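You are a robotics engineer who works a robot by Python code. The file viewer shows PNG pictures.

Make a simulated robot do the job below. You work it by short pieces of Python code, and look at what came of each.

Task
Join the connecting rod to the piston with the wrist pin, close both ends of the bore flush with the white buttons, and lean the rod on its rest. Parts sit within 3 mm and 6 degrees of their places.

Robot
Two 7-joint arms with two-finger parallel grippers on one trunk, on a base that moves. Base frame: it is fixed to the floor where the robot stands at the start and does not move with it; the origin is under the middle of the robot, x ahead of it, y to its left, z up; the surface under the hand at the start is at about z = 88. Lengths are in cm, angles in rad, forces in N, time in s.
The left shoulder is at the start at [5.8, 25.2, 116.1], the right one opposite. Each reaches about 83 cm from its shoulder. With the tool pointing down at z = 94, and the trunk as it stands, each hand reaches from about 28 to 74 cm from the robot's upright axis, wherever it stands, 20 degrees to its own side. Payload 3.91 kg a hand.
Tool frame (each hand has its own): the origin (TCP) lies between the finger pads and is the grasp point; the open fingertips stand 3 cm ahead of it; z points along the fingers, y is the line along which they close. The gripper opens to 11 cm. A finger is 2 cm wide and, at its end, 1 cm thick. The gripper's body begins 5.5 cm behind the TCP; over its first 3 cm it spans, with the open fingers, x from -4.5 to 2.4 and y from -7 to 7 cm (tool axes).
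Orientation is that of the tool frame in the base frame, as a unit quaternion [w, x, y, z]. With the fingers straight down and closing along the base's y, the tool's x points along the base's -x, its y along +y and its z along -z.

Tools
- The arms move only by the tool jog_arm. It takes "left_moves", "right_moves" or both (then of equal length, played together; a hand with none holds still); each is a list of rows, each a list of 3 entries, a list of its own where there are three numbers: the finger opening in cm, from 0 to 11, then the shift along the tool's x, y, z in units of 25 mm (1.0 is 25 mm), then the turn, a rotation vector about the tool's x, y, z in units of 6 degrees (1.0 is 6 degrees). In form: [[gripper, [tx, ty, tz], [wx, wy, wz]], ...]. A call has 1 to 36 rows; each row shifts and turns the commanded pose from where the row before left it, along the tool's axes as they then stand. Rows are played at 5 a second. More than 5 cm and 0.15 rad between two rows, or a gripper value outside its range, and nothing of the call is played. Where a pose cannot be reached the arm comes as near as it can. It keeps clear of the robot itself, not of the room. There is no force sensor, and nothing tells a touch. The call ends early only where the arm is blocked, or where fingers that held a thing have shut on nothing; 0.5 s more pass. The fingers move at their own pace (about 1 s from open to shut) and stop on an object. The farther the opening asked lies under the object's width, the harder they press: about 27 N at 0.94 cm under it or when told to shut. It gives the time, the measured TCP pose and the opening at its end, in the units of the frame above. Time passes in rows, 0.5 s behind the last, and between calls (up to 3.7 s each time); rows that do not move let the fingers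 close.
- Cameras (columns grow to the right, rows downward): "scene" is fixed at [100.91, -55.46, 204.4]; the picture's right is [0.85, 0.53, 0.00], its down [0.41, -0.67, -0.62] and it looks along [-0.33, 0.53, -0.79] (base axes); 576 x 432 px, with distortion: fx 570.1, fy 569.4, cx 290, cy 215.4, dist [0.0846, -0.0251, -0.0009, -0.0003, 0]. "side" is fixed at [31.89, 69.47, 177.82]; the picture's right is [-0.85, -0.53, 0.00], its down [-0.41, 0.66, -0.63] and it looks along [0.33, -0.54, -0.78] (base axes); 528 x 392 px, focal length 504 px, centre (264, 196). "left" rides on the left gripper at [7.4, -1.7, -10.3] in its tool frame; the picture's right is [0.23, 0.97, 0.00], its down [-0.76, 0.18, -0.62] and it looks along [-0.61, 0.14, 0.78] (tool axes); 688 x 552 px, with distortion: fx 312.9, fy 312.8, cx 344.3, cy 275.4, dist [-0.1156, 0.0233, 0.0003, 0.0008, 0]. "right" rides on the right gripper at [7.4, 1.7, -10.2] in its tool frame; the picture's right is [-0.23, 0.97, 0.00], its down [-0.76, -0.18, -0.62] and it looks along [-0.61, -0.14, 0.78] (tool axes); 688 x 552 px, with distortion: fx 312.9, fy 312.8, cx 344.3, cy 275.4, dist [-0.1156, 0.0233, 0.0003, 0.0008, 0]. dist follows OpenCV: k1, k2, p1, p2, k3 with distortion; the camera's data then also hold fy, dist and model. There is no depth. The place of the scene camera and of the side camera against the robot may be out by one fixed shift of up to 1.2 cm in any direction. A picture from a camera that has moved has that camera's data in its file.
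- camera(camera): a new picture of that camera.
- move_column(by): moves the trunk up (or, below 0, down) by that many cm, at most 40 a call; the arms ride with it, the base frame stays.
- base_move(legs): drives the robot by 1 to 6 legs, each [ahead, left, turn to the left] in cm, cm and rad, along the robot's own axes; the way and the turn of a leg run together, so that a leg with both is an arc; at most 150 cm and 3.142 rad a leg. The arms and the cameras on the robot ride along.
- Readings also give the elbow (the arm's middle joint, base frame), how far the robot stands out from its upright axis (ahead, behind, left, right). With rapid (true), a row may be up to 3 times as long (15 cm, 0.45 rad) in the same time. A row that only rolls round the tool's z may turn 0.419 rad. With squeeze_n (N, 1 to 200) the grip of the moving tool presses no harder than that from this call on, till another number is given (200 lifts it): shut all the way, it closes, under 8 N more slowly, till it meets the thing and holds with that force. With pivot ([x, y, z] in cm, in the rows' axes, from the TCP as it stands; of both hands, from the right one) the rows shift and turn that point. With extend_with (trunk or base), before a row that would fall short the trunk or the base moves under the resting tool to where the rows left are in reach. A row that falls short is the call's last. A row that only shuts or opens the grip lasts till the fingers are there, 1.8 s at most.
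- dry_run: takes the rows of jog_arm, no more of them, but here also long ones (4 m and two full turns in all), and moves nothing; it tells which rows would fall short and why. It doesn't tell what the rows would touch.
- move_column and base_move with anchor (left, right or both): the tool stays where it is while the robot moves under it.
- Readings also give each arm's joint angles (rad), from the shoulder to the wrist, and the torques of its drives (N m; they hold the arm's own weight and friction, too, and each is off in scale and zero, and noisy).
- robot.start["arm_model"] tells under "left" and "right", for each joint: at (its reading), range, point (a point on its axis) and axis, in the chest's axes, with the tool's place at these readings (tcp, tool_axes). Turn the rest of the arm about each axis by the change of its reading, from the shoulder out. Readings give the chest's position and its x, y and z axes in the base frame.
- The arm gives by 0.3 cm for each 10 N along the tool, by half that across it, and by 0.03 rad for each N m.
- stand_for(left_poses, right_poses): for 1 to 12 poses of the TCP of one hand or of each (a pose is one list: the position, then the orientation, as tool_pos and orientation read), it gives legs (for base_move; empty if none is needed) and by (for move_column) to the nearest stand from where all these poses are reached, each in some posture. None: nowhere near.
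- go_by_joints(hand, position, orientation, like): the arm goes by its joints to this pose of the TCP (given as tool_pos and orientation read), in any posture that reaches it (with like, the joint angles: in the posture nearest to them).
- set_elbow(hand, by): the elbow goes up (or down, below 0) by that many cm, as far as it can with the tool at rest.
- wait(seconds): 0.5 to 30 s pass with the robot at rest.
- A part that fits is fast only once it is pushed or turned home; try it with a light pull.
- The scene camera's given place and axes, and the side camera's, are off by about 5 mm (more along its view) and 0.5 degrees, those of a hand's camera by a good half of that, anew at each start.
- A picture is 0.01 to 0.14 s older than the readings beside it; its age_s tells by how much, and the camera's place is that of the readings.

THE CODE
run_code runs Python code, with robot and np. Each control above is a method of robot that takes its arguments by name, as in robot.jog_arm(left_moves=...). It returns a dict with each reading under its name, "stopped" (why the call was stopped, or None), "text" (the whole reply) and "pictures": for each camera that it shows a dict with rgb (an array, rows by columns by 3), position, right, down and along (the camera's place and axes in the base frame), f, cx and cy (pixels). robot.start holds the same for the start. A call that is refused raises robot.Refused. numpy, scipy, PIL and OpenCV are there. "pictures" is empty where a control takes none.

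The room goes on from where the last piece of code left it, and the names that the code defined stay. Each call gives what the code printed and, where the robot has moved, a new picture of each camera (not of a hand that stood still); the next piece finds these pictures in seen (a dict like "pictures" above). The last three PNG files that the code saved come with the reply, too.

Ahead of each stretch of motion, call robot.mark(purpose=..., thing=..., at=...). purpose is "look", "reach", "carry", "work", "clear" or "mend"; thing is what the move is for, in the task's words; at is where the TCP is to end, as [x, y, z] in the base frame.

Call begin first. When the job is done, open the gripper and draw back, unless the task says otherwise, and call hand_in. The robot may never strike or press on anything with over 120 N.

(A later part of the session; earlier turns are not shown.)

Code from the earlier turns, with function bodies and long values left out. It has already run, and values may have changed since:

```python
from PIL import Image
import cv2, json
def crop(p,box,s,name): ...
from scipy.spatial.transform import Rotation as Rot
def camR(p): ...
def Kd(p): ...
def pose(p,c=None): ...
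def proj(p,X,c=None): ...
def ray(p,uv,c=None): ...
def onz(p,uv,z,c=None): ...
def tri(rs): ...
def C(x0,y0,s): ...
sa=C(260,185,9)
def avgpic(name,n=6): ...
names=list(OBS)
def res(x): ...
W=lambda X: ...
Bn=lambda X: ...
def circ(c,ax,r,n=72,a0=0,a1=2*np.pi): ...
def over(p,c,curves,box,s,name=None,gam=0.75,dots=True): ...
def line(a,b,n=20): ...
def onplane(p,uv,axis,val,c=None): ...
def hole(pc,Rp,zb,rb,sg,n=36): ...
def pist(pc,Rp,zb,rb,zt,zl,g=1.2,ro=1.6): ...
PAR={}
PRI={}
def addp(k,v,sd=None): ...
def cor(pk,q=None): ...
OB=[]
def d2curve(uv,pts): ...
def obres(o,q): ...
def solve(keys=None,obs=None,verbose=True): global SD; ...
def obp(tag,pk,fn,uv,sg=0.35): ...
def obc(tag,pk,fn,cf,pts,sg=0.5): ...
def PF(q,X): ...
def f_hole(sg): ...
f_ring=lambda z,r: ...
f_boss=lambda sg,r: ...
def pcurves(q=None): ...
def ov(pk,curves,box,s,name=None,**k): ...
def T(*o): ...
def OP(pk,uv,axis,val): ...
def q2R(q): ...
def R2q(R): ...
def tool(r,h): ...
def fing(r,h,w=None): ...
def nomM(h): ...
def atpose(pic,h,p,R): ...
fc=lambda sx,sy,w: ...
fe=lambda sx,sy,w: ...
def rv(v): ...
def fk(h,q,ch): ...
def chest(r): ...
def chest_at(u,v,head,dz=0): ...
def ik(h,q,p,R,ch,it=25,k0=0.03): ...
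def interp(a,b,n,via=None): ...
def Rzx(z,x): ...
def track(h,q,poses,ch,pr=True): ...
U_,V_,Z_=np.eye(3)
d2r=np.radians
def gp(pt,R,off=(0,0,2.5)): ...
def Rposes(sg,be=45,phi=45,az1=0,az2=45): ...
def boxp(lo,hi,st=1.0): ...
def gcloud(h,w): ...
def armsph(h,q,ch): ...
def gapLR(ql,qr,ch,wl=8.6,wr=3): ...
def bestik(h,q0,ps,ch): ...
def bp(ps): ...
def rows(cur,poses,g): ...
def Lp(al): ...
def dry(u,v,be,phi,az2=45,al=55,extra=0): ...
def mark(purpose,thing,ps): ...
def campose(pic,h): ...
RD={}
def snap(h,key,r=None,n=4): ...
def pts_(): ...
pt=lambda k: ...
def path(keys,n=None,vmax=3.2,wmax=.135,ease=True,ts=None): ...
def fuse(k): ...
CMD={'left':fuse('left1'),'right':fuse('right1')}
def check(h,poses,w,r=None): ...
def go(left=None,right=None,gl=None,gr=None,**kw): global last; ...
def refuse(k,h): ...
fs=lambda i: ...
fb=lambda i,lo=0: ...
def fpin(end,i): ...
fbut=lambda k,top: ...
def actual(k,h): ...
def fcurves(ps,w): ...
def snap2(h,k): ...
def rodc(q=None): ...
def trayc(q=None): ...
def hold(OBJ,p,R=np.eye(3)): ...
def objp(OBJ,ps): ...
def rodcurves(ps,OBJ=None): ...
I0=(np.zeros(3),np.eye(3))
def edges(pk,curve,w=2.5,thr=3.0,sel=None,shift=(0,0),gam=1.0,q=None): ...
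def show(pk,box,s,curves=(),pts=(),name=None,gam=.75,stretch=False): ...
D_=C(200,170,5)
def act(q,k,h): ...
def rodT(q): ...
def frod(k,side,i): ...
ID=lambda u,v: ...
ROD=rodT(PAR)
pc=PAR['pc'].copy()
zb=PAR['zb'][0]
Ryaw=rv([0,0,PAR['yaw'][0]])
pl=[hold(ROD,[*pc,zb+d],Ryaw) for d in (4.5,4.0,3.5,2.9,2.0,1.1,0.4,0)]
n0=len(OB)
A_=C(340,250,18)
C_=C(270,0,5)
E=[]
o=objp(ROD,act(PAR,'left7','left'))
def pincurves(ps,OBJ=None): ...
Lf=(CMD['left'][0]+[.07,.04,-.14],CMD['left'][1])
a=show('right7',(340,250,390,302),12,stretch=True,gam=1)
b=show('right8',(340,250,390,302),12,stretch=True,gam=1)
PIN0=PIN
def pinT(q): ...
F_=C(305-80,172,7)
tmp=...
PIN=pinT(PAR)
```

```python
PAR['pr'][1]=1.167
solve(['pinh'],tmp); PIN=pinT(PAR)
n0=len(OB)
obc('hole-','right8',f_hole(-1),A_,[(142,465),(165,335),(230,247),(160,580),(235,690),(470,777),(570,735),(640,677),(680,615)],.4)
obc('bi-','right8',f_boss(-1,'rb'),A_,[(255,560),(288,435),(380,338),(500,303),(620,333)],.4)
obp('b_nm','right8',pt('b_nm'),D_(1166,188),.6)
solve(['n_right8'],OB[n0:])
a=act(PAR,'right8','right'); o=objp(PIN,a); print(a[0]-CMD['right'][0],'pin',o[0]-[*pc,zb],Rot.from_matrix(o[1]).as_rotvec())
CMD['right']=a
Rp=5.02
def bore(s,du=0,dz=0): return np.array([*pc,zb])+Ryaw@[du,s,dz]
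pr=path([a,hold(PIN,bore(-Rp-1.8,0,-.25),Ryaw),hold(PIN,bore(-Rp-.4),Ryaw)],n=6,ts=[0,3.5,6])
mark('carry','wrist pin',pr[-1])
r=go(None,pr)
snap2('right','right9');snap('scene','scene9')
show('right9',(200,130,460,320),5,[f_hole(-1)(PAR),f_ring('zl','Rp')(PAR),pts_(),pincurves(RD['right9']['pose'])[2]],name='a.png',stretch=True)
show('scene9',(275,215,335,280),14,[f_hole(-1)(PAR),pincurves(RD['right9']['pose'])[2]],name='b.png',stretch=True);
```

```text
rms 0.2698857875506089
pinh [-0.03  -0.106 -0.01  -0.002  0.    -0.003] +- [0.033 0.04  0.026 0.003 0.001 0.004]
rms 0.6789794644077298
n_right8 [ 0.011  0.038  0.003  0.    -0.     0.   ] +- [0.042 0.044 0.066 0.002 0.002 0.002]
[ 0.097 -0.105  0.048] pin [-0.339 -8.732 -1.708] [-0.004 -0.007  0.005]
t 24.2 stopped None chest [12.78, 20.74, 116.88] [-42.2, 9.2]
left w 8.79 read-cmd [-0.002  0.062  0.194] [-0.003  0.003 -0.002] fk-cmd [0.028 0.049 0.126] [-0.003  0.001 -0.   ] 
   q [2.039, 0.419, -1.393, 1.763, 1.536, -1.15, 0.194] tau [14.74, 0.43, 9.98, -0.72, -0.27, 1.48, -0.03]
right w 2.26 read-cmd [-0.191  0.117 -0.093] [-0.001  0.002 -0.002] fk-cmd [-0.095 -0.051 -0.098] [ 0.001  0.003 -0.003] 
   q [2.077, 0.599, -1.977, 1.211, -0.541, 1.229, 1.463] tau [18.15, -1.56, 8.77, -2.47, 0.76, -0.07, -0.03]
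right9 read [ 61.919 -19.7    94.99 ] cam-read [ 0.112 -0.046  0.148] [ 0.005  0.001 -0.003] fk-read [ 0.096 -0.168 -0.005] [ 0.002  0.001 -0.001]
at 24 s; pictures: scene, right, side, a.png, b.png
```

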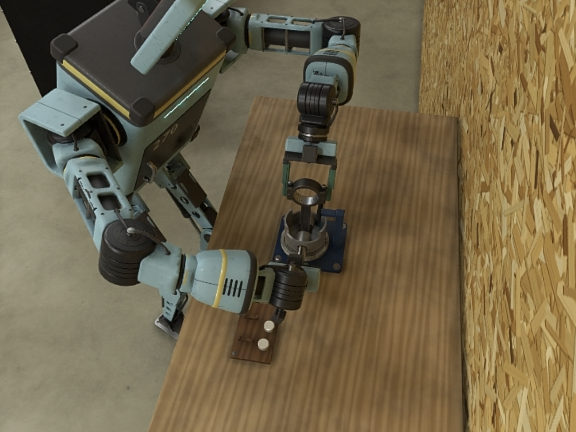

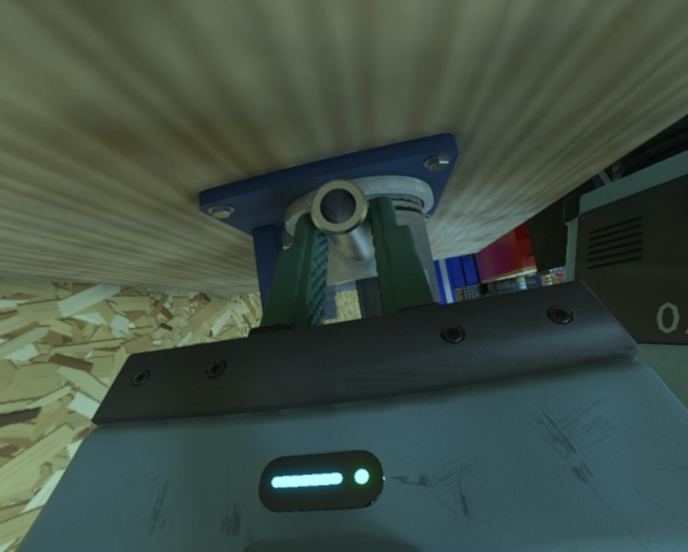

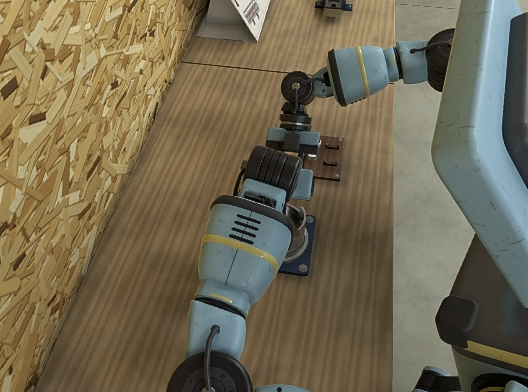

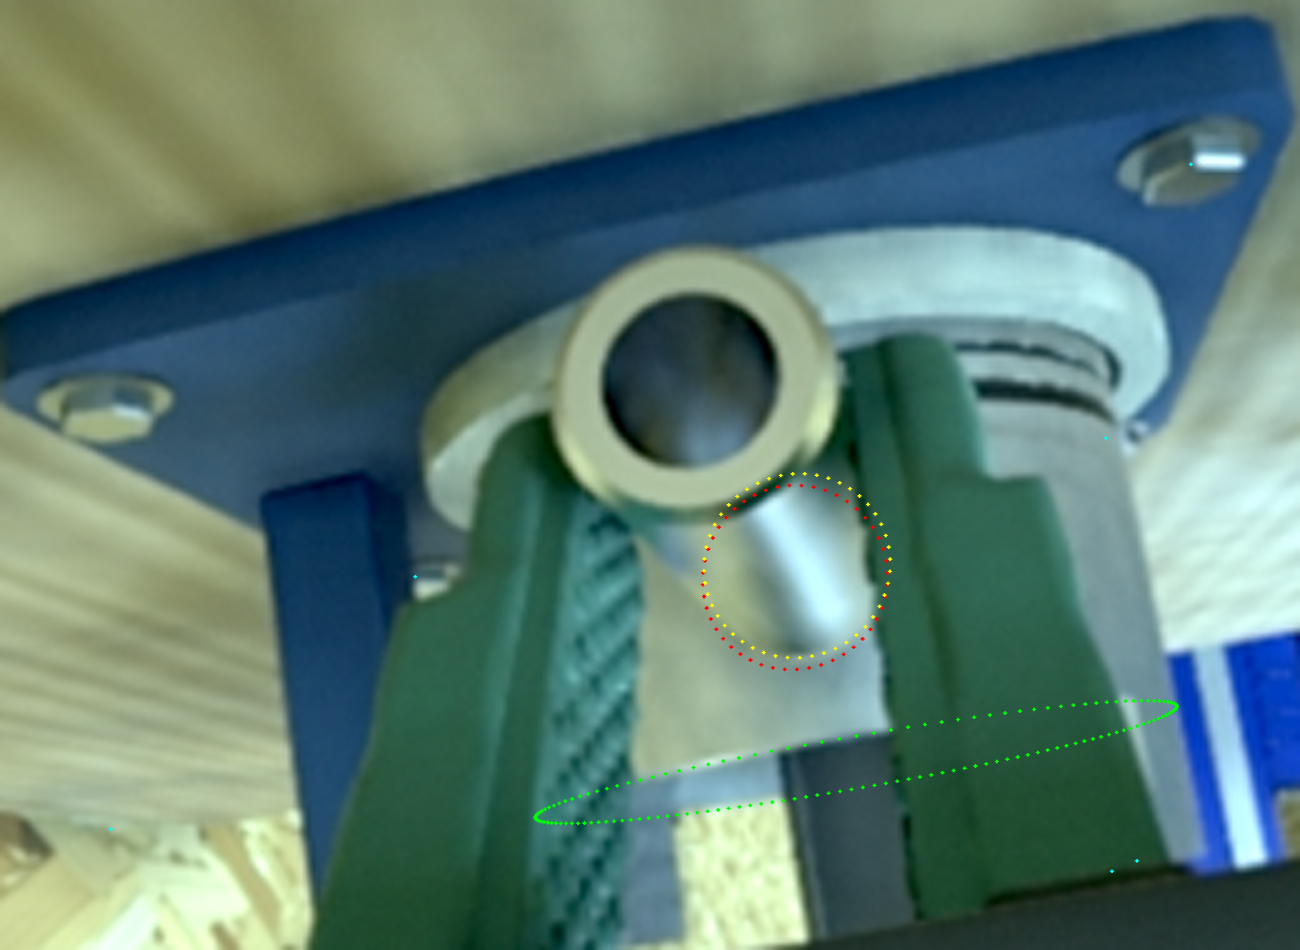

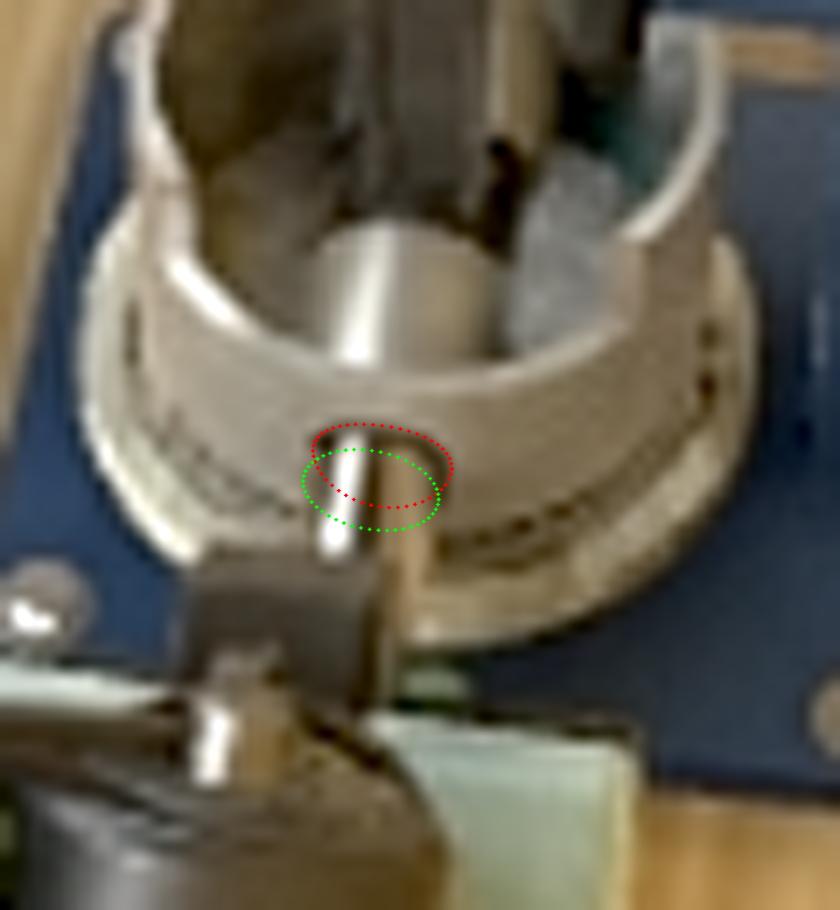

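```python
n0=len(OB)
addp('b_fm',PAR['b_nm']+PAR['b_fp']-PAR['b_np'],.1); names.append('b_fm')
obp('b_fm','right6',pt('b_fm'),D_(213,378),.5);obp('b_fm','right1',pt('b_fm'),(330+457/6,95+926/6),.5);obp('b_fm','scene0',pt('b_fm'),sa(690,730),.5)
solve(['b_fm'],OB[n0:]); n0=len(OB)
G_=C(200,130,5)
obp('b_fm','right9',pt('b_fm'),G_(106,409),.5);obp('b_nm','right9',pt('b_nm'),G_(1189,161),.5)
obc('low','right9',f_ring('zl','Rp'),G_,[(660,773),(740,758),(820,741),(880,731)],.5)
solve(['n_right9'],OB[n0:]); print([obres(o,PAR).round(1) for o in OB[n0:]])
a=act(PAR,'right9','right'); o=objp(PIN,a); print(a[0]-CMD['right'][0],'pin',Ryaw.T@(o[0]-[*pc,zb]),Rot.from_matrix(o[1]).as_rotvec())
print('front corner behind tip',PIN[1].T@(np.array([-1,0,3])-PIN[0]))
show('right9',(325,235,390,295),14,name='a.png',stretch=True,gam=1);
```

```text
rms 0.32867794431892694
b_fm [ 70.666 -13.768  89.227] +- [0.038 0.053 0.039]
rms 0.5058964220076891
n_right9 [-0.013  0.02  -0.028  0.     0.001  0.   ] +- [0.046 0.038 0.052 0.002 0.002 0.002]
[array([-0.5,  0.5]), array([0.6, 0.4]), array([ 0.1, -0.4, -0.1, -0.2])]
[-0.103  0.017 -0.024] pin [-0.081 -5.399 -0.014] [0.001 0.002 0.003]
front corner behind tip [ 0.036 -3.986  0.634]
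at 24 s; pictures: a.png
```

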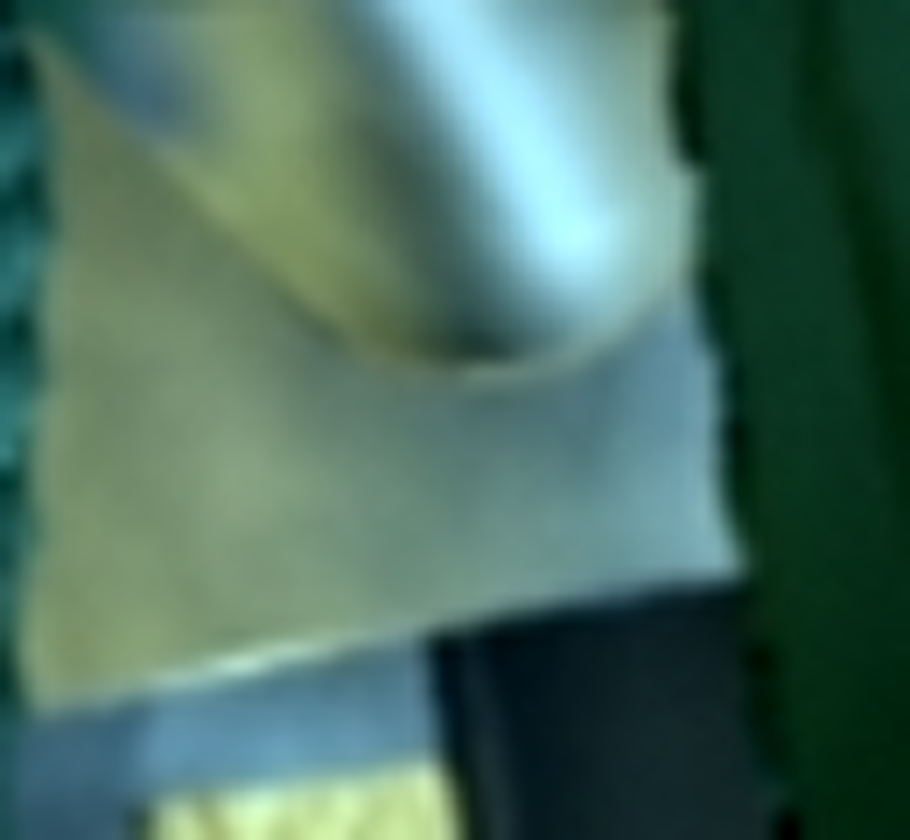

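```python
CMD['right']=(a[0]+[.02,0,0],a[1])
pr=[hold(PIN,bore(-Rp+d),Ryaw) for d in (-.25,-.05,.15,.4,.7)]
mark('work','wrist pin',hold(PIN,bore(-1.1),Ryaw))
r=go(None,pr)
snap2('right','right10')
e=edges('right10T',pincurves(I0)[0],thr=2); print(cv2.fitEllipse(e.astype(np.float32)))
show('right10',(190,120,470,320),4,[f_hole(-1)(PAR),f_ring('zl','Rp')(PAR),pts_()],name='a.png',stretch=True);
```

```text
t 25.7 stopped None chest [12.78, 20.73, 116.88] [-42.2, 9.2]
left w 8.79 read-cmd [0.007 0.058 0.194] [-0.003  0.003 -0.002] fk-cmd [0.011 0.048 0.036] [-0.002  0.003  0.   ] 
   q [2.037, 0.419, -1.393, 1.763, 1.536, -1.15, 0.194] tau [14.76, 0.54, 9.93, -0.61, -0.27, 1.44, -0.05]
right w 2.26 read-cmd [ 0.095 -0.081 -0.043] [-0.001  0.003  0.006] fk-cmd [ 0.054 -0.13  -0.086] [-0.001  0.003  0.005] 
   q [2.079, 0.586, -1.976, 1.225, -0.545, 1.215, 1.477] tau [17.96, -2.0, 8.97, -2.55, 0.78, 0.03, -0.13]
right10 read [ 62.197 -18.798  95.04 ] cam-read [-0.056  0.175  0.116] [ 0.002  0.001 -0.001] fk-read [-0.041 -0.049 -0.043] [-0.    -0.    -0.001]
((338.05743408203125, 206.23077392578125), (34.70583724975586, 36.53476333618164), 52.660850524902344)
at 26 s; pictures: scene, right, side, a.png
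```

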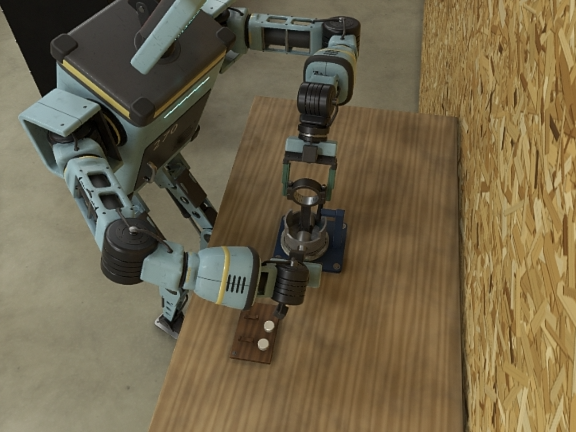

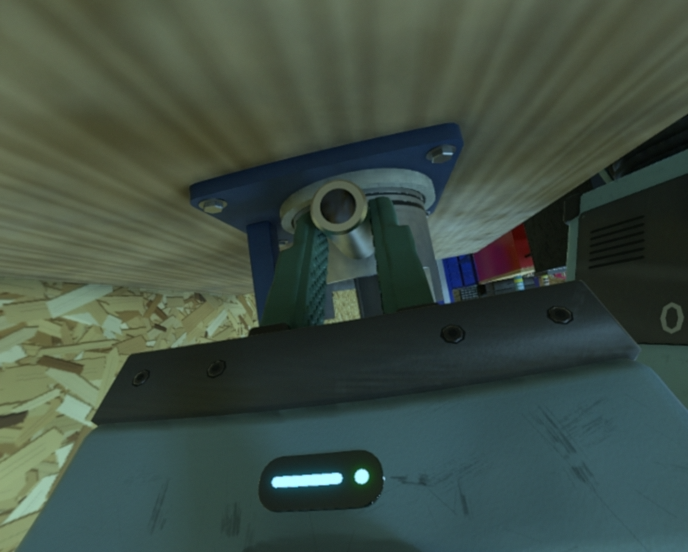

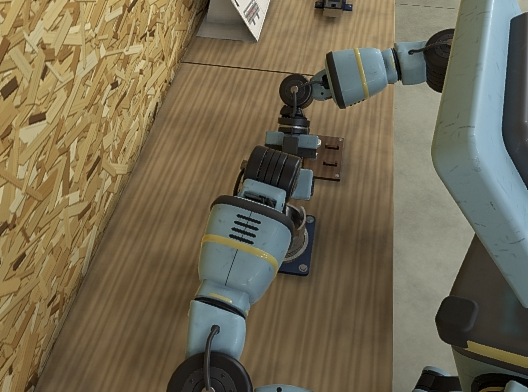

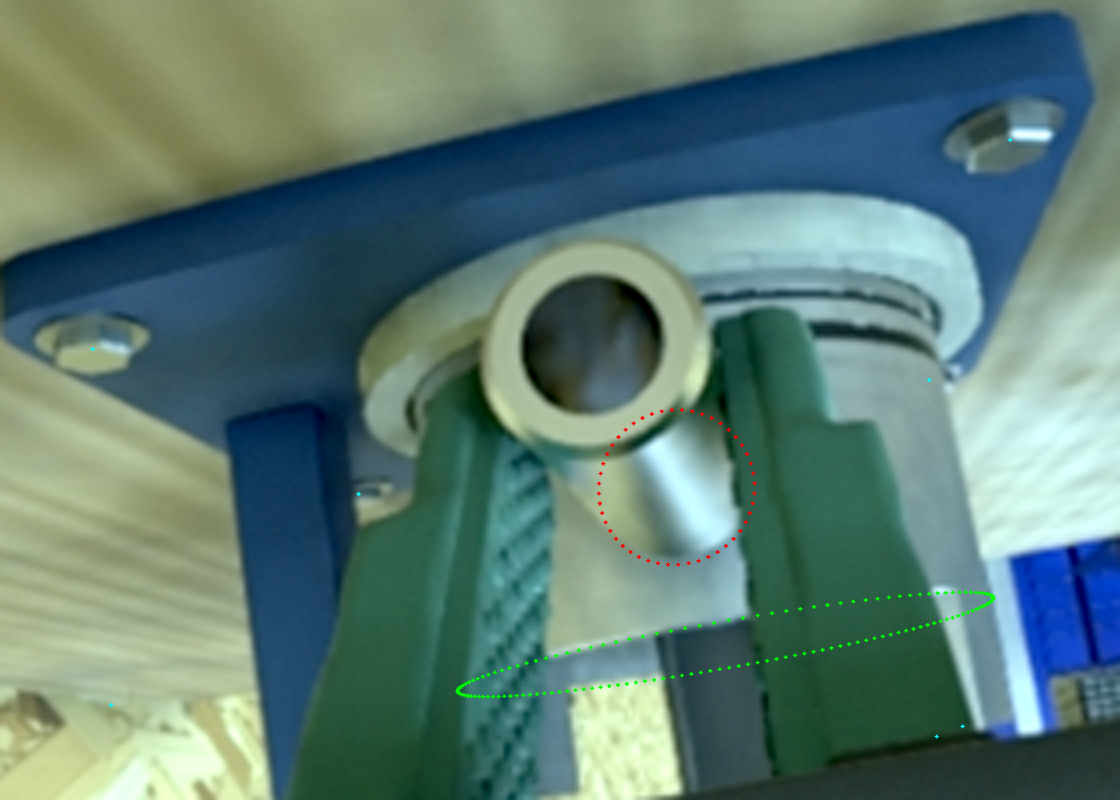

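```python
pr=[hold(PIN,bore(s_),Ryaw) for s_ in (-3.9,-3.3,-2.7,-2.1,-1.6,-1.25,-1.0)]
mark('work','wrist pin',pr[-1])
r=go(None,pr)
snap2('right','right11')
e=edges('right11T',pincurves(I0)[0],thr=2); print(cv2.fitEllipse(e.astype(np.float32)))
show('right11',(150,70,500,320),3,[f_hole(-1)(PAR),f_ring('zl','Rp')(PAR),pts_()],name='a.png',stretch=True);
```

```text
t 27.7 stopped None chest [12.76, 20.73, 116.88] [-42.2, 9.2]
left w 8.79 read-cmd [-0.112 -0.023  0.054] [ 0.002 -0.002 -0.003] fk-cmd [-0.116  0.033  0.019] [ 0.001 -0.003 -0.003] 
   q [2.039, 0.417, -1.395, 1.766, 1.532, -1.152, 0.195] tau [15.18, 1.09, 10.25, -1.04, -0.46, 1.55, -0.15]
right w 2.26 read-cmd [ 0.032 -0.066 -0.083] [0.003 0.002 0.004] fk-cmd [ 0.024  0.    -0.129] [-0.     0.001  0.006] 
   q [2.086, 0.565, -1.974, 1.306, -0.557, 1.136, 1.539] tau [17.29, -2.02, 8.39, -1.94, 0.57, -0.01, -0.15]
right11 read [ 62.11  -15.463  95.   ] cam-read [-0.089  0.168  0.287] [ 0.     0.002 -0.001] fk-read [-0.008  0.066 -0.046] [-0.003 -0.     0.001]
((338.0702819824219, 206.2134552001953), (34.78152847290039, 36.750465393066406), 53.34103775024414)
at 28 s; pictures: scene, right, side, a.png
```

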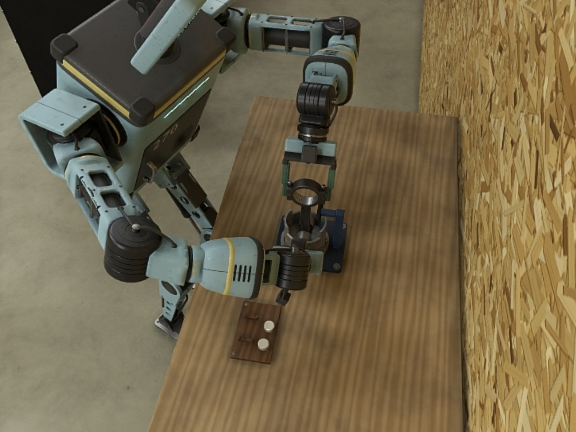

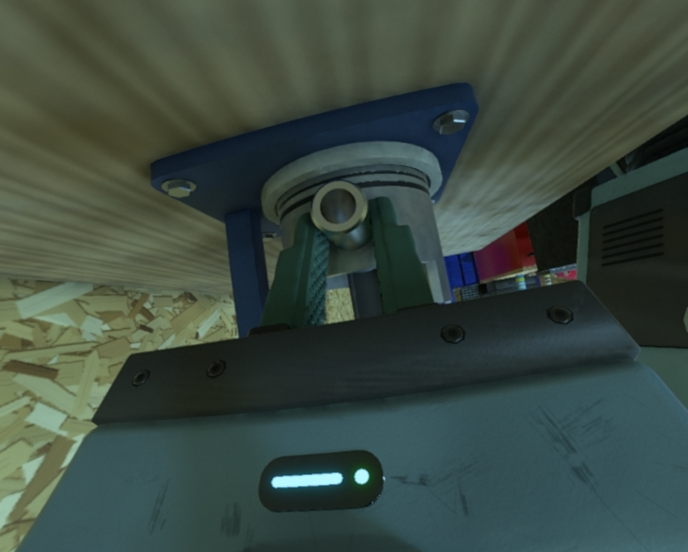

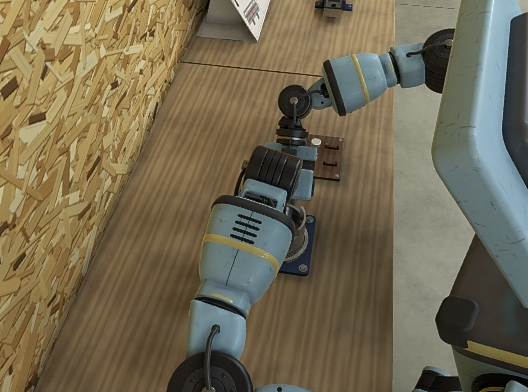

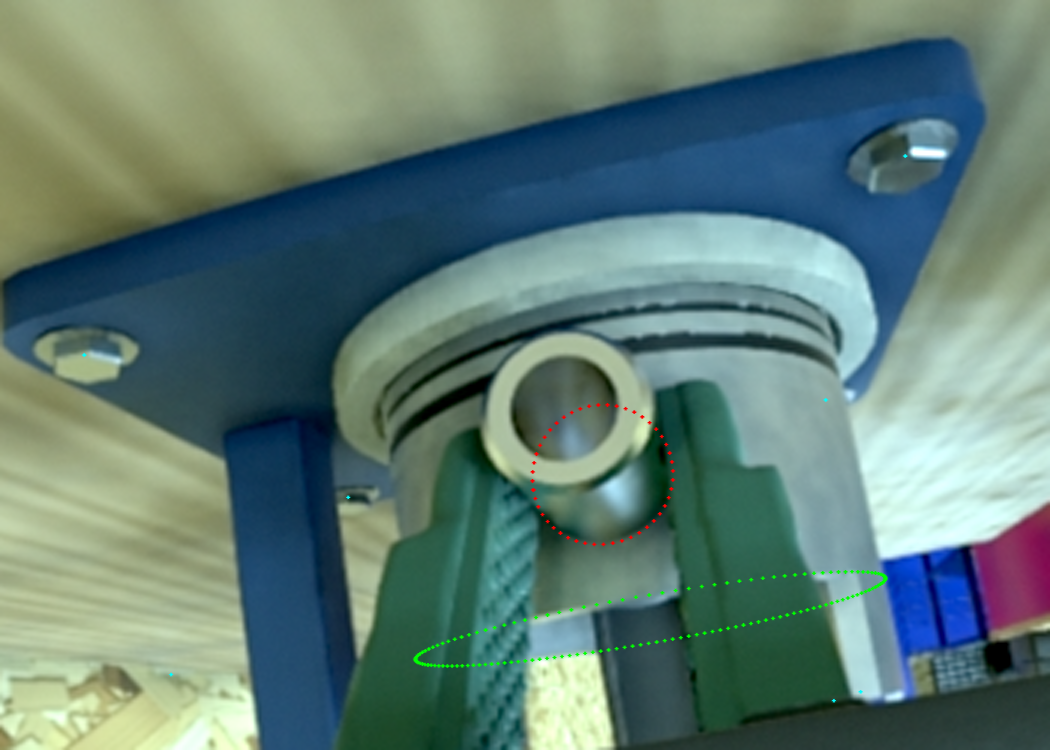

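```python
RPi=CMD['right'][1]
edge=lambda s_,dz=0,R=None,du=0:gp(bore(s_,du,dz),RPi if R is None else R,(-1,0,3))
mark('work','wrist pin',edge(-4.65))
c=CMD['right']
pr=[c]+[edge(-5.6,.6),edge(-7.0,.45),edge(-8.4,.15),edge(-9.1,0)]+[edge(-9.1)]+[edge(-8.8),edge(-8.45),edge(-8.1),edge(-7.8)]
r=go(None,pr,gr=[3.3]*5+[0]*5)
snap2('right','right12')
show('right12',(260,150,430,320),6,[f_hole(-1)(PAR),circ(bore(-7.8),V_,.72,30),circ(bore(-7.8),V_,1.02,30)],name='a.png',stretch=True);
```

```text
t 31.7 stopped None chest [12.77, 20.73, 116.88] [-42.2, 9.2]
left w 8.79 read-cmd [-0.073 -0.006  0.054] [ 0.003 -0.003 -0.002] fk-cmd [-0.021  0.091  0.022] [ 0.001 -0.003 -0.001] 
   q [2.039, 0.419, -1.395, 1.766, 1.532, -1.152, 0.195] tau [15.43, 0.26, 10.1, -1.01, -0.52, 1.62, -0.05]
right w 0.0 read-cmd [-0.003  0.008  0.091] [-0.001  0.003  0.006] fk-cmd [-0.031  0.058 -0.031] [-0.003  0.003  0.007] 
   q [2.065, 0.585, -1.965, 1.243, -0.562, 1.196, 1.489] tau [18.27, -1.87, 8.61, -1.63, 0.68, -0.16, -0.05]
right12 read [ 62.06  -18.204  94.54 ] cam-read [0.019 0.226 0.086] [ 0.002  0.001 -0.003] fk-read [-0.028  0.051 -0.122] [-0.001 -0.     0.001]
at 32 s; pictures: scene, right, side, a.png
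```

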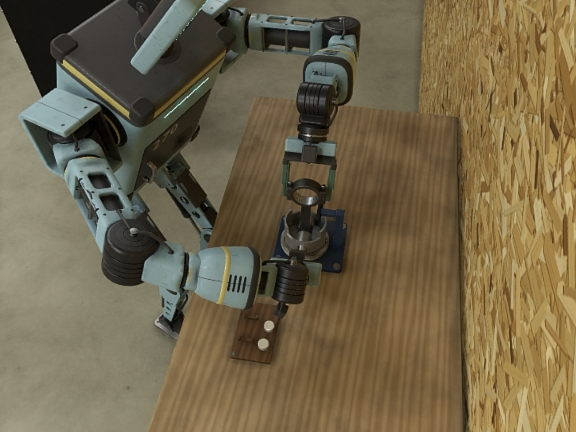

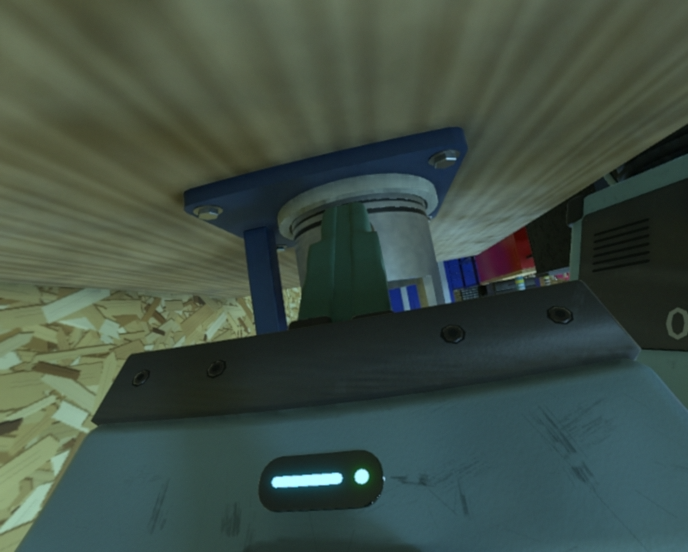

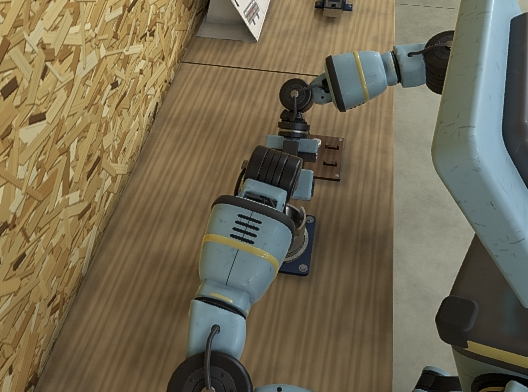

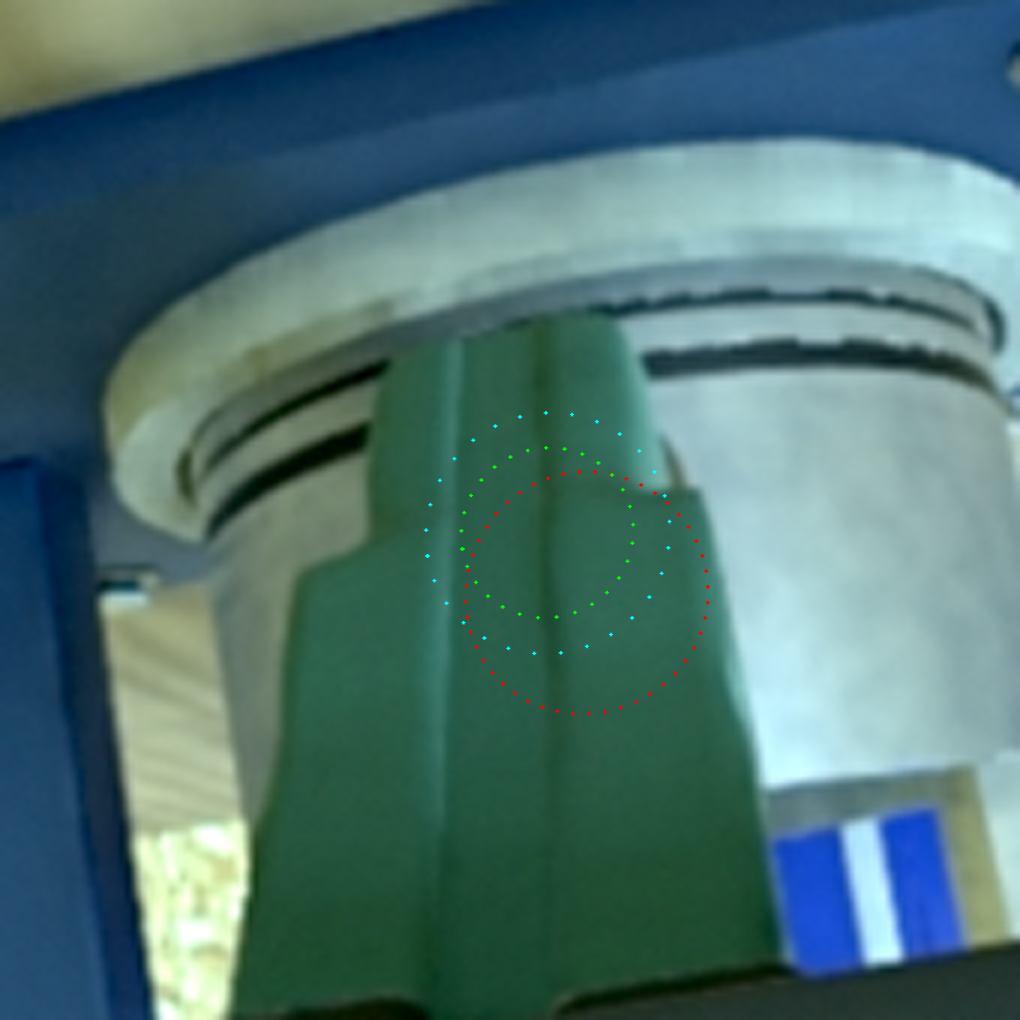

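```python
r=go(None,[edge(s_) for s_ in (-7.4,-6.9,-6.5,-6.2,-5.95,-5.7)])
snap('scene','scene13')
show('scene13',(275,200,335,270),12,[f_hole(-1)(PAR)],name='a.png',stretch=True);
```

```text
t 33.2 stopped None chest [12.78, 20.74, 116.84] [-42.2, 9.2]
left w 8.79 read-cmd [-0.082 -0.003  0.054] [ 0.004 -0.    -0.002] fk-cmd [-0.08   0.068 -0.034] [ 0.003 -0.001 -0.002] 
   q [2.04, 0.417, -1.395, 1.765, 1.534, -1.154, 0.195] tau [15.3, 0.4, 10.22, -0.89, -0.64, 1.75, -0.07]
right w 0.0 read-cmd [ 0.044 -0.013  0.001] [-0.001  0.003  0.006] fk-cmd [-0.035 -0.003 -0.093] [-0.003  0.003  0.006] 
   q [2.087, 0.567, -1.995, 1.292, -0.543, 1.14, 1.513] tau [17.41, -2.03, 8.79, -2.4, 0.6, -0.06, -0.08]
at 33 s; pictures: scene, right, side, a.png
```

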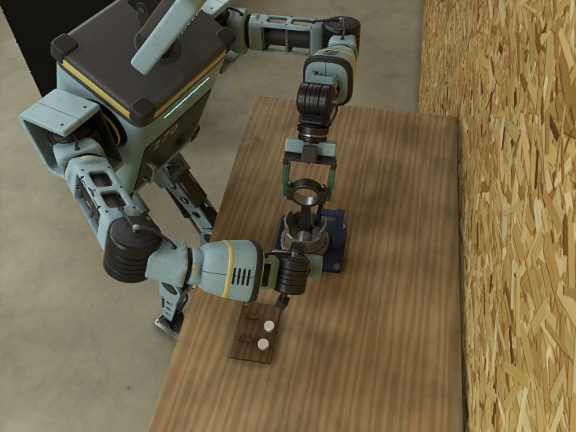

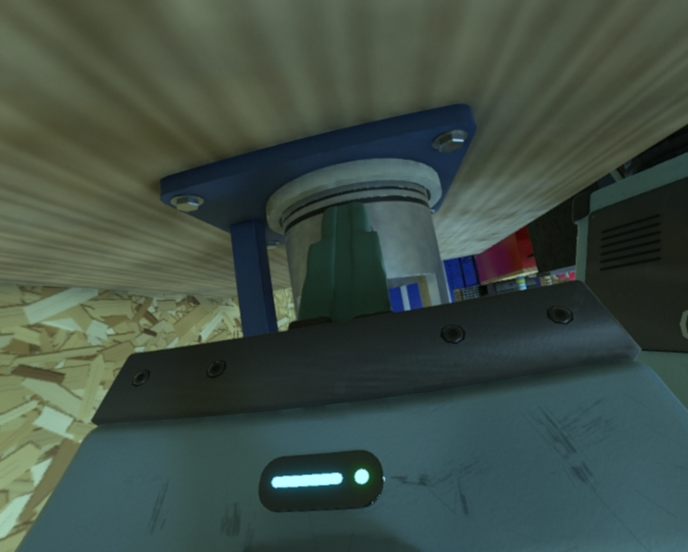

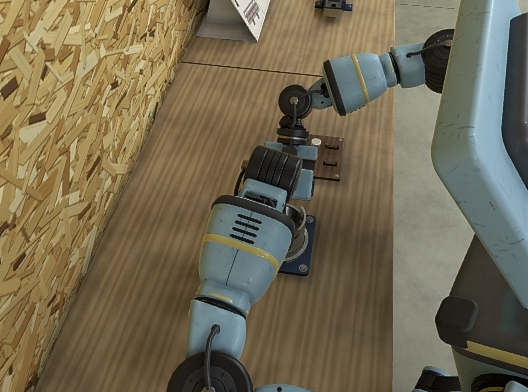

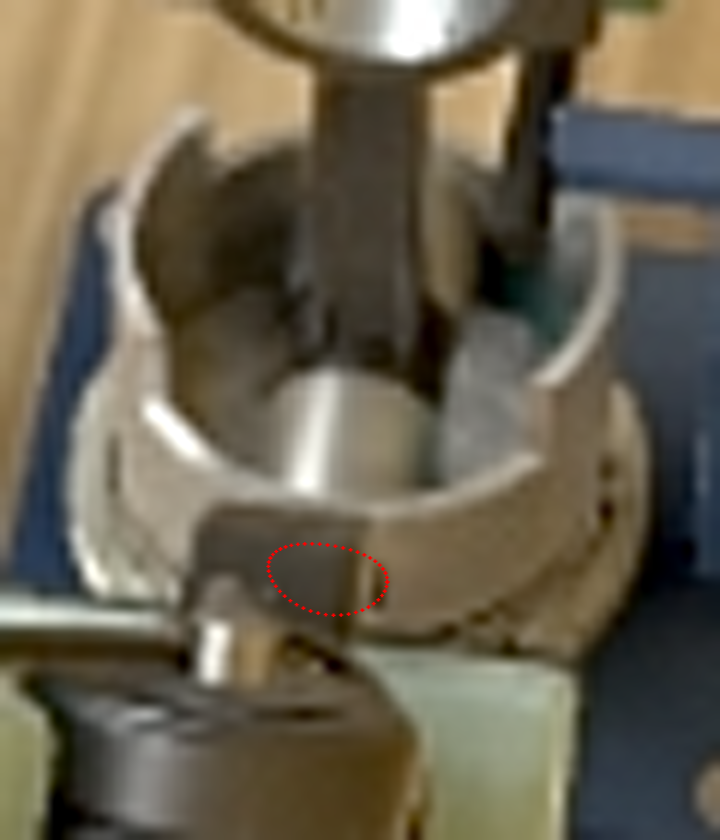

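```python
r=go(None,[edge(s_) for s_ in (-5.35,-5.0,-4.75,-4.62)])
def pickR(az,be): b=d2r(be); return Rzx([np.sin(b)*np.cos(d2r(az)),np.sin(b)*np.sin(d2r(az)),-np.cos(b)],Z_)
corner=lambda p,R:gp(p,R,(-1,0,3))
RB1=pickR(-45,45); B2=PAR['but2'].copy()
def cpath(keys,off=(-1,0,3),**k):
    off=np.array(off,float); ks=[(p+R@off,R) for p,R in keys]; return [(p-R@off,R) for p,R in path(ks,**k)]
def slerp(Ra,Rb,s): return rv(Rot.from_matrix(Rb@Ra.T).as_rotvec()*s)@Ra
c=CMD['right']; pre=corner(B2+[0,0,1.3],RB1)
pr=cpath([c,edge(-7.0,.1),corner([61,-22,94.5],slerp(RPi,RB1,.35)),corner([58.2,-33.5,94],slerp(RPi,RB1,.88)),pre],n=18,ts=[0,2.3,7.5,14,17])
print(max(Rot.from_matrix(b[1]@a_[1].T).magnitude() for a_,b in zip([c]+pr,pr)))
check('right',pr,3.5)
print(robot.dry_run(right_moves=rows(c,pr+[corner(B2-[0,0,.55],RB1)],3.5))['text'])
```

```text
t 34.3 stopped None chest [12.78, 20.73, 116.84] [-42.2, 9.2]
left w 8.79 read-cmd [-0.077 -0.016  0.054] [ 0.002 -0.002 -0.003] fk-cmd [-0.097  0.023 -0.015] [ 0.001 -0.003 -0.003] 
   q [2.04, 0.417, -1.395, 1.766, 1.532, -1.152, 0.195] tau [15.27, 1.05, 10.58, -0.83, -0.48, 1.65, -0.1]
right w 0.0 read-cmd [-0.108  0.007  0.081] [-0.001  0.003  0.006] fk-cmd [0.012 0.023 0.045] [-0.001  0.002  0.003] 
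   q [2.091, 0.559, -1.993, 1.316, -0.546, 1.115, 1.536] tau [18.0, -1.87, 8.84, -1.89, 0.54, -0.18, -0.09]
0.16820997816628475
right umax 67.9 zmin 91.5 jmarg 0.39 fixture 0.3 [ 2.09  0.98 -1.95  2.   -2.47  1.27  1.68]
every row is in reach
at 34 s; pictures: scene, right, side
```

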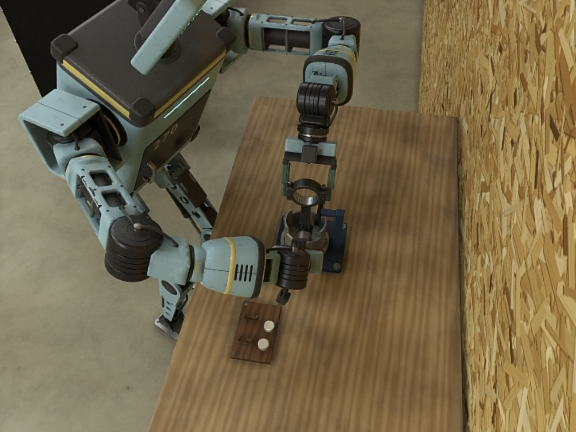

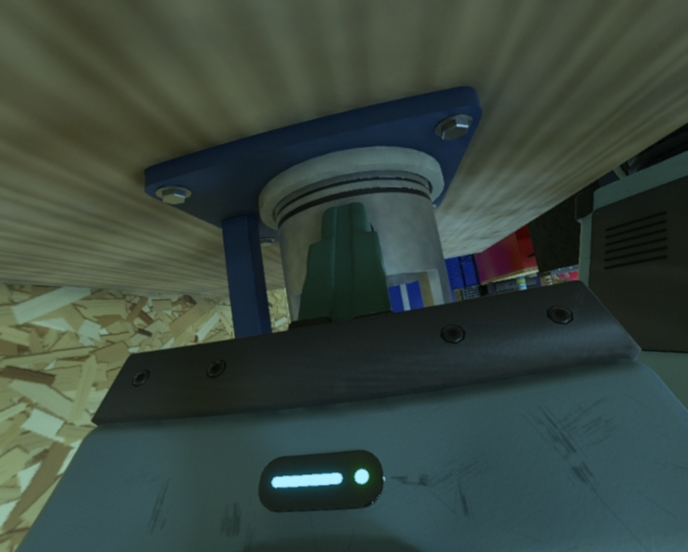

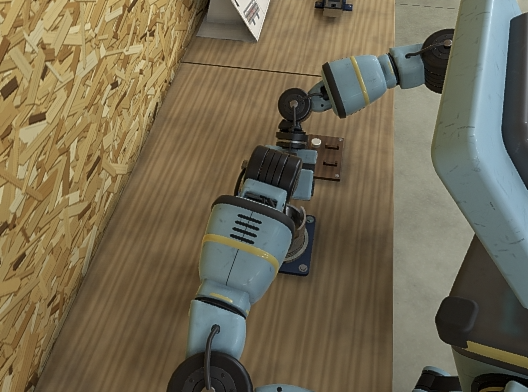

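```python
pr=cpath([c,edge(-7.0,.1),corner([61,-22,94.5],slerp(RPi,RB1,.33)),corner([58.2,-33.5,94],slerp(RPi,RB1,.88)),pre],n=20,ts=[0,2.3,7.5,14,17])
print(max(Rot.from_matrix(b[1]@a_[1].T).magnitude() for a_,b in zip([c]+pr,pr)))
mark('reach','white button',corner(B2-[0,0,.55],RB1))
r=go(None,pr,gr=[0]*4+[3.6]*16)
snap2('right','right14');snap('scene','scene14');snap('side','side14')
def butc(k,q=None): q=q or PAR; return [fbut(k,2)(q),fbut(k,1)(q)]
show('right14',(255,85,485,295),5,butc('but2')+butc('but1')+[pts_()],name='a.png')
show('scene14',(275,200,335,270),12,[f_hole(-1)(PAR)[::2]],name='b.png',stretch=True);
```

```text
0.15221871538377404
Traceback (most recent call last):
  File "code42", line 5, in <module>
    r=go(None,pr,gr=[0]*4+[3.6]*16)
  File "code21", line 9, in go
    r=robot.jog_arm(**a,**kw); last=r
Refused: row 11 steps farther than a row can; nothing moved
at 34 s; pictures: scene, side
```

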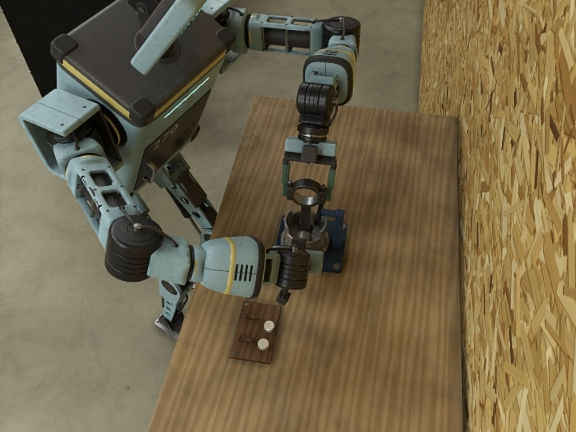

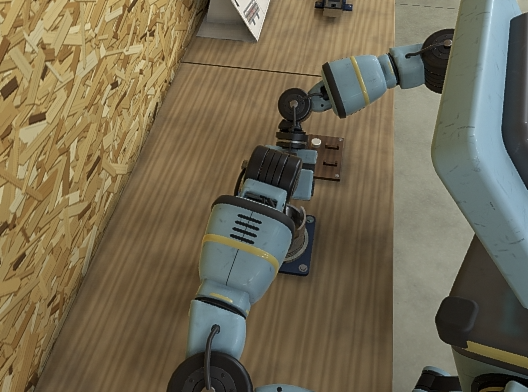

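```python
pr=cpath([c,edge(-7.0,.1),corner([61,-22,94.5],slerp(RPi,RB1,.33)),corner([58.2,-33.5,94],slerp(RPi,RB1,.88)),pre],ts=[0,2.3,7.5,14,17],wmax=.132)
print(len(pr))
r=go(None,pr,gr=[0]*4+[3.6]*(len(pr)-4))
snap2('right','right14');snap('scene','scene14');snap('side','side14')
def butc(k,q=None): q=q or PAR; return [fbut(k,2)(q),fbut(k,1)(q)]
show('right14',(255,85,485,295),5,butc('but2')+butc('but1')+[pts_()],name='a.png')
show('scene14',(275,200,335,270),12,[f_hole(-1)(PAR)[::2]],name='b.png',stretch=True);
```

```text
21
t 39.0 stopped None chest [12.79, 20.74, 116.82] [-42.2, 9.2]
left w 8.79 read-cmd [-0.068 -0.019  0.054] [ 0.    -0.005 -0.001] fk-cmd [-0.004  0.06  -0.026] [ 0.    -0.004 -0.001] 
   q [2.033, 0.417, -1.386, 1.766, 1.525, -1.159, 0.195] tau [15.27, 0.64, 10.38, -0.67, -0.41, 1.63, -0.07]
right w 3.6 read-cmd [ 0.02   0.212 -0.022] [-0.001 -0.002  0.007] fk-cmd [ 0.004  0.064 -0.113] [-0.004 -0.002  0.004] 
   q [2.278, 0.916, -2.194, 2.005, -2.443, 1.18, 1.798] tau [13.37, -3.22, 8.92, -2.0, -0.76, -0.02, -0.15]
right14 read [ 56.321 -35.665  94.34 ] cam-read [-0.033  0.016 -0.051] [ 0.002 -0.002 -0.003] fk-read [-0.016 -0.148 -0.091] [-0.002  0.    -0.003]
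at 39 s; pictures: scene, right, side, a.png, b.png
```

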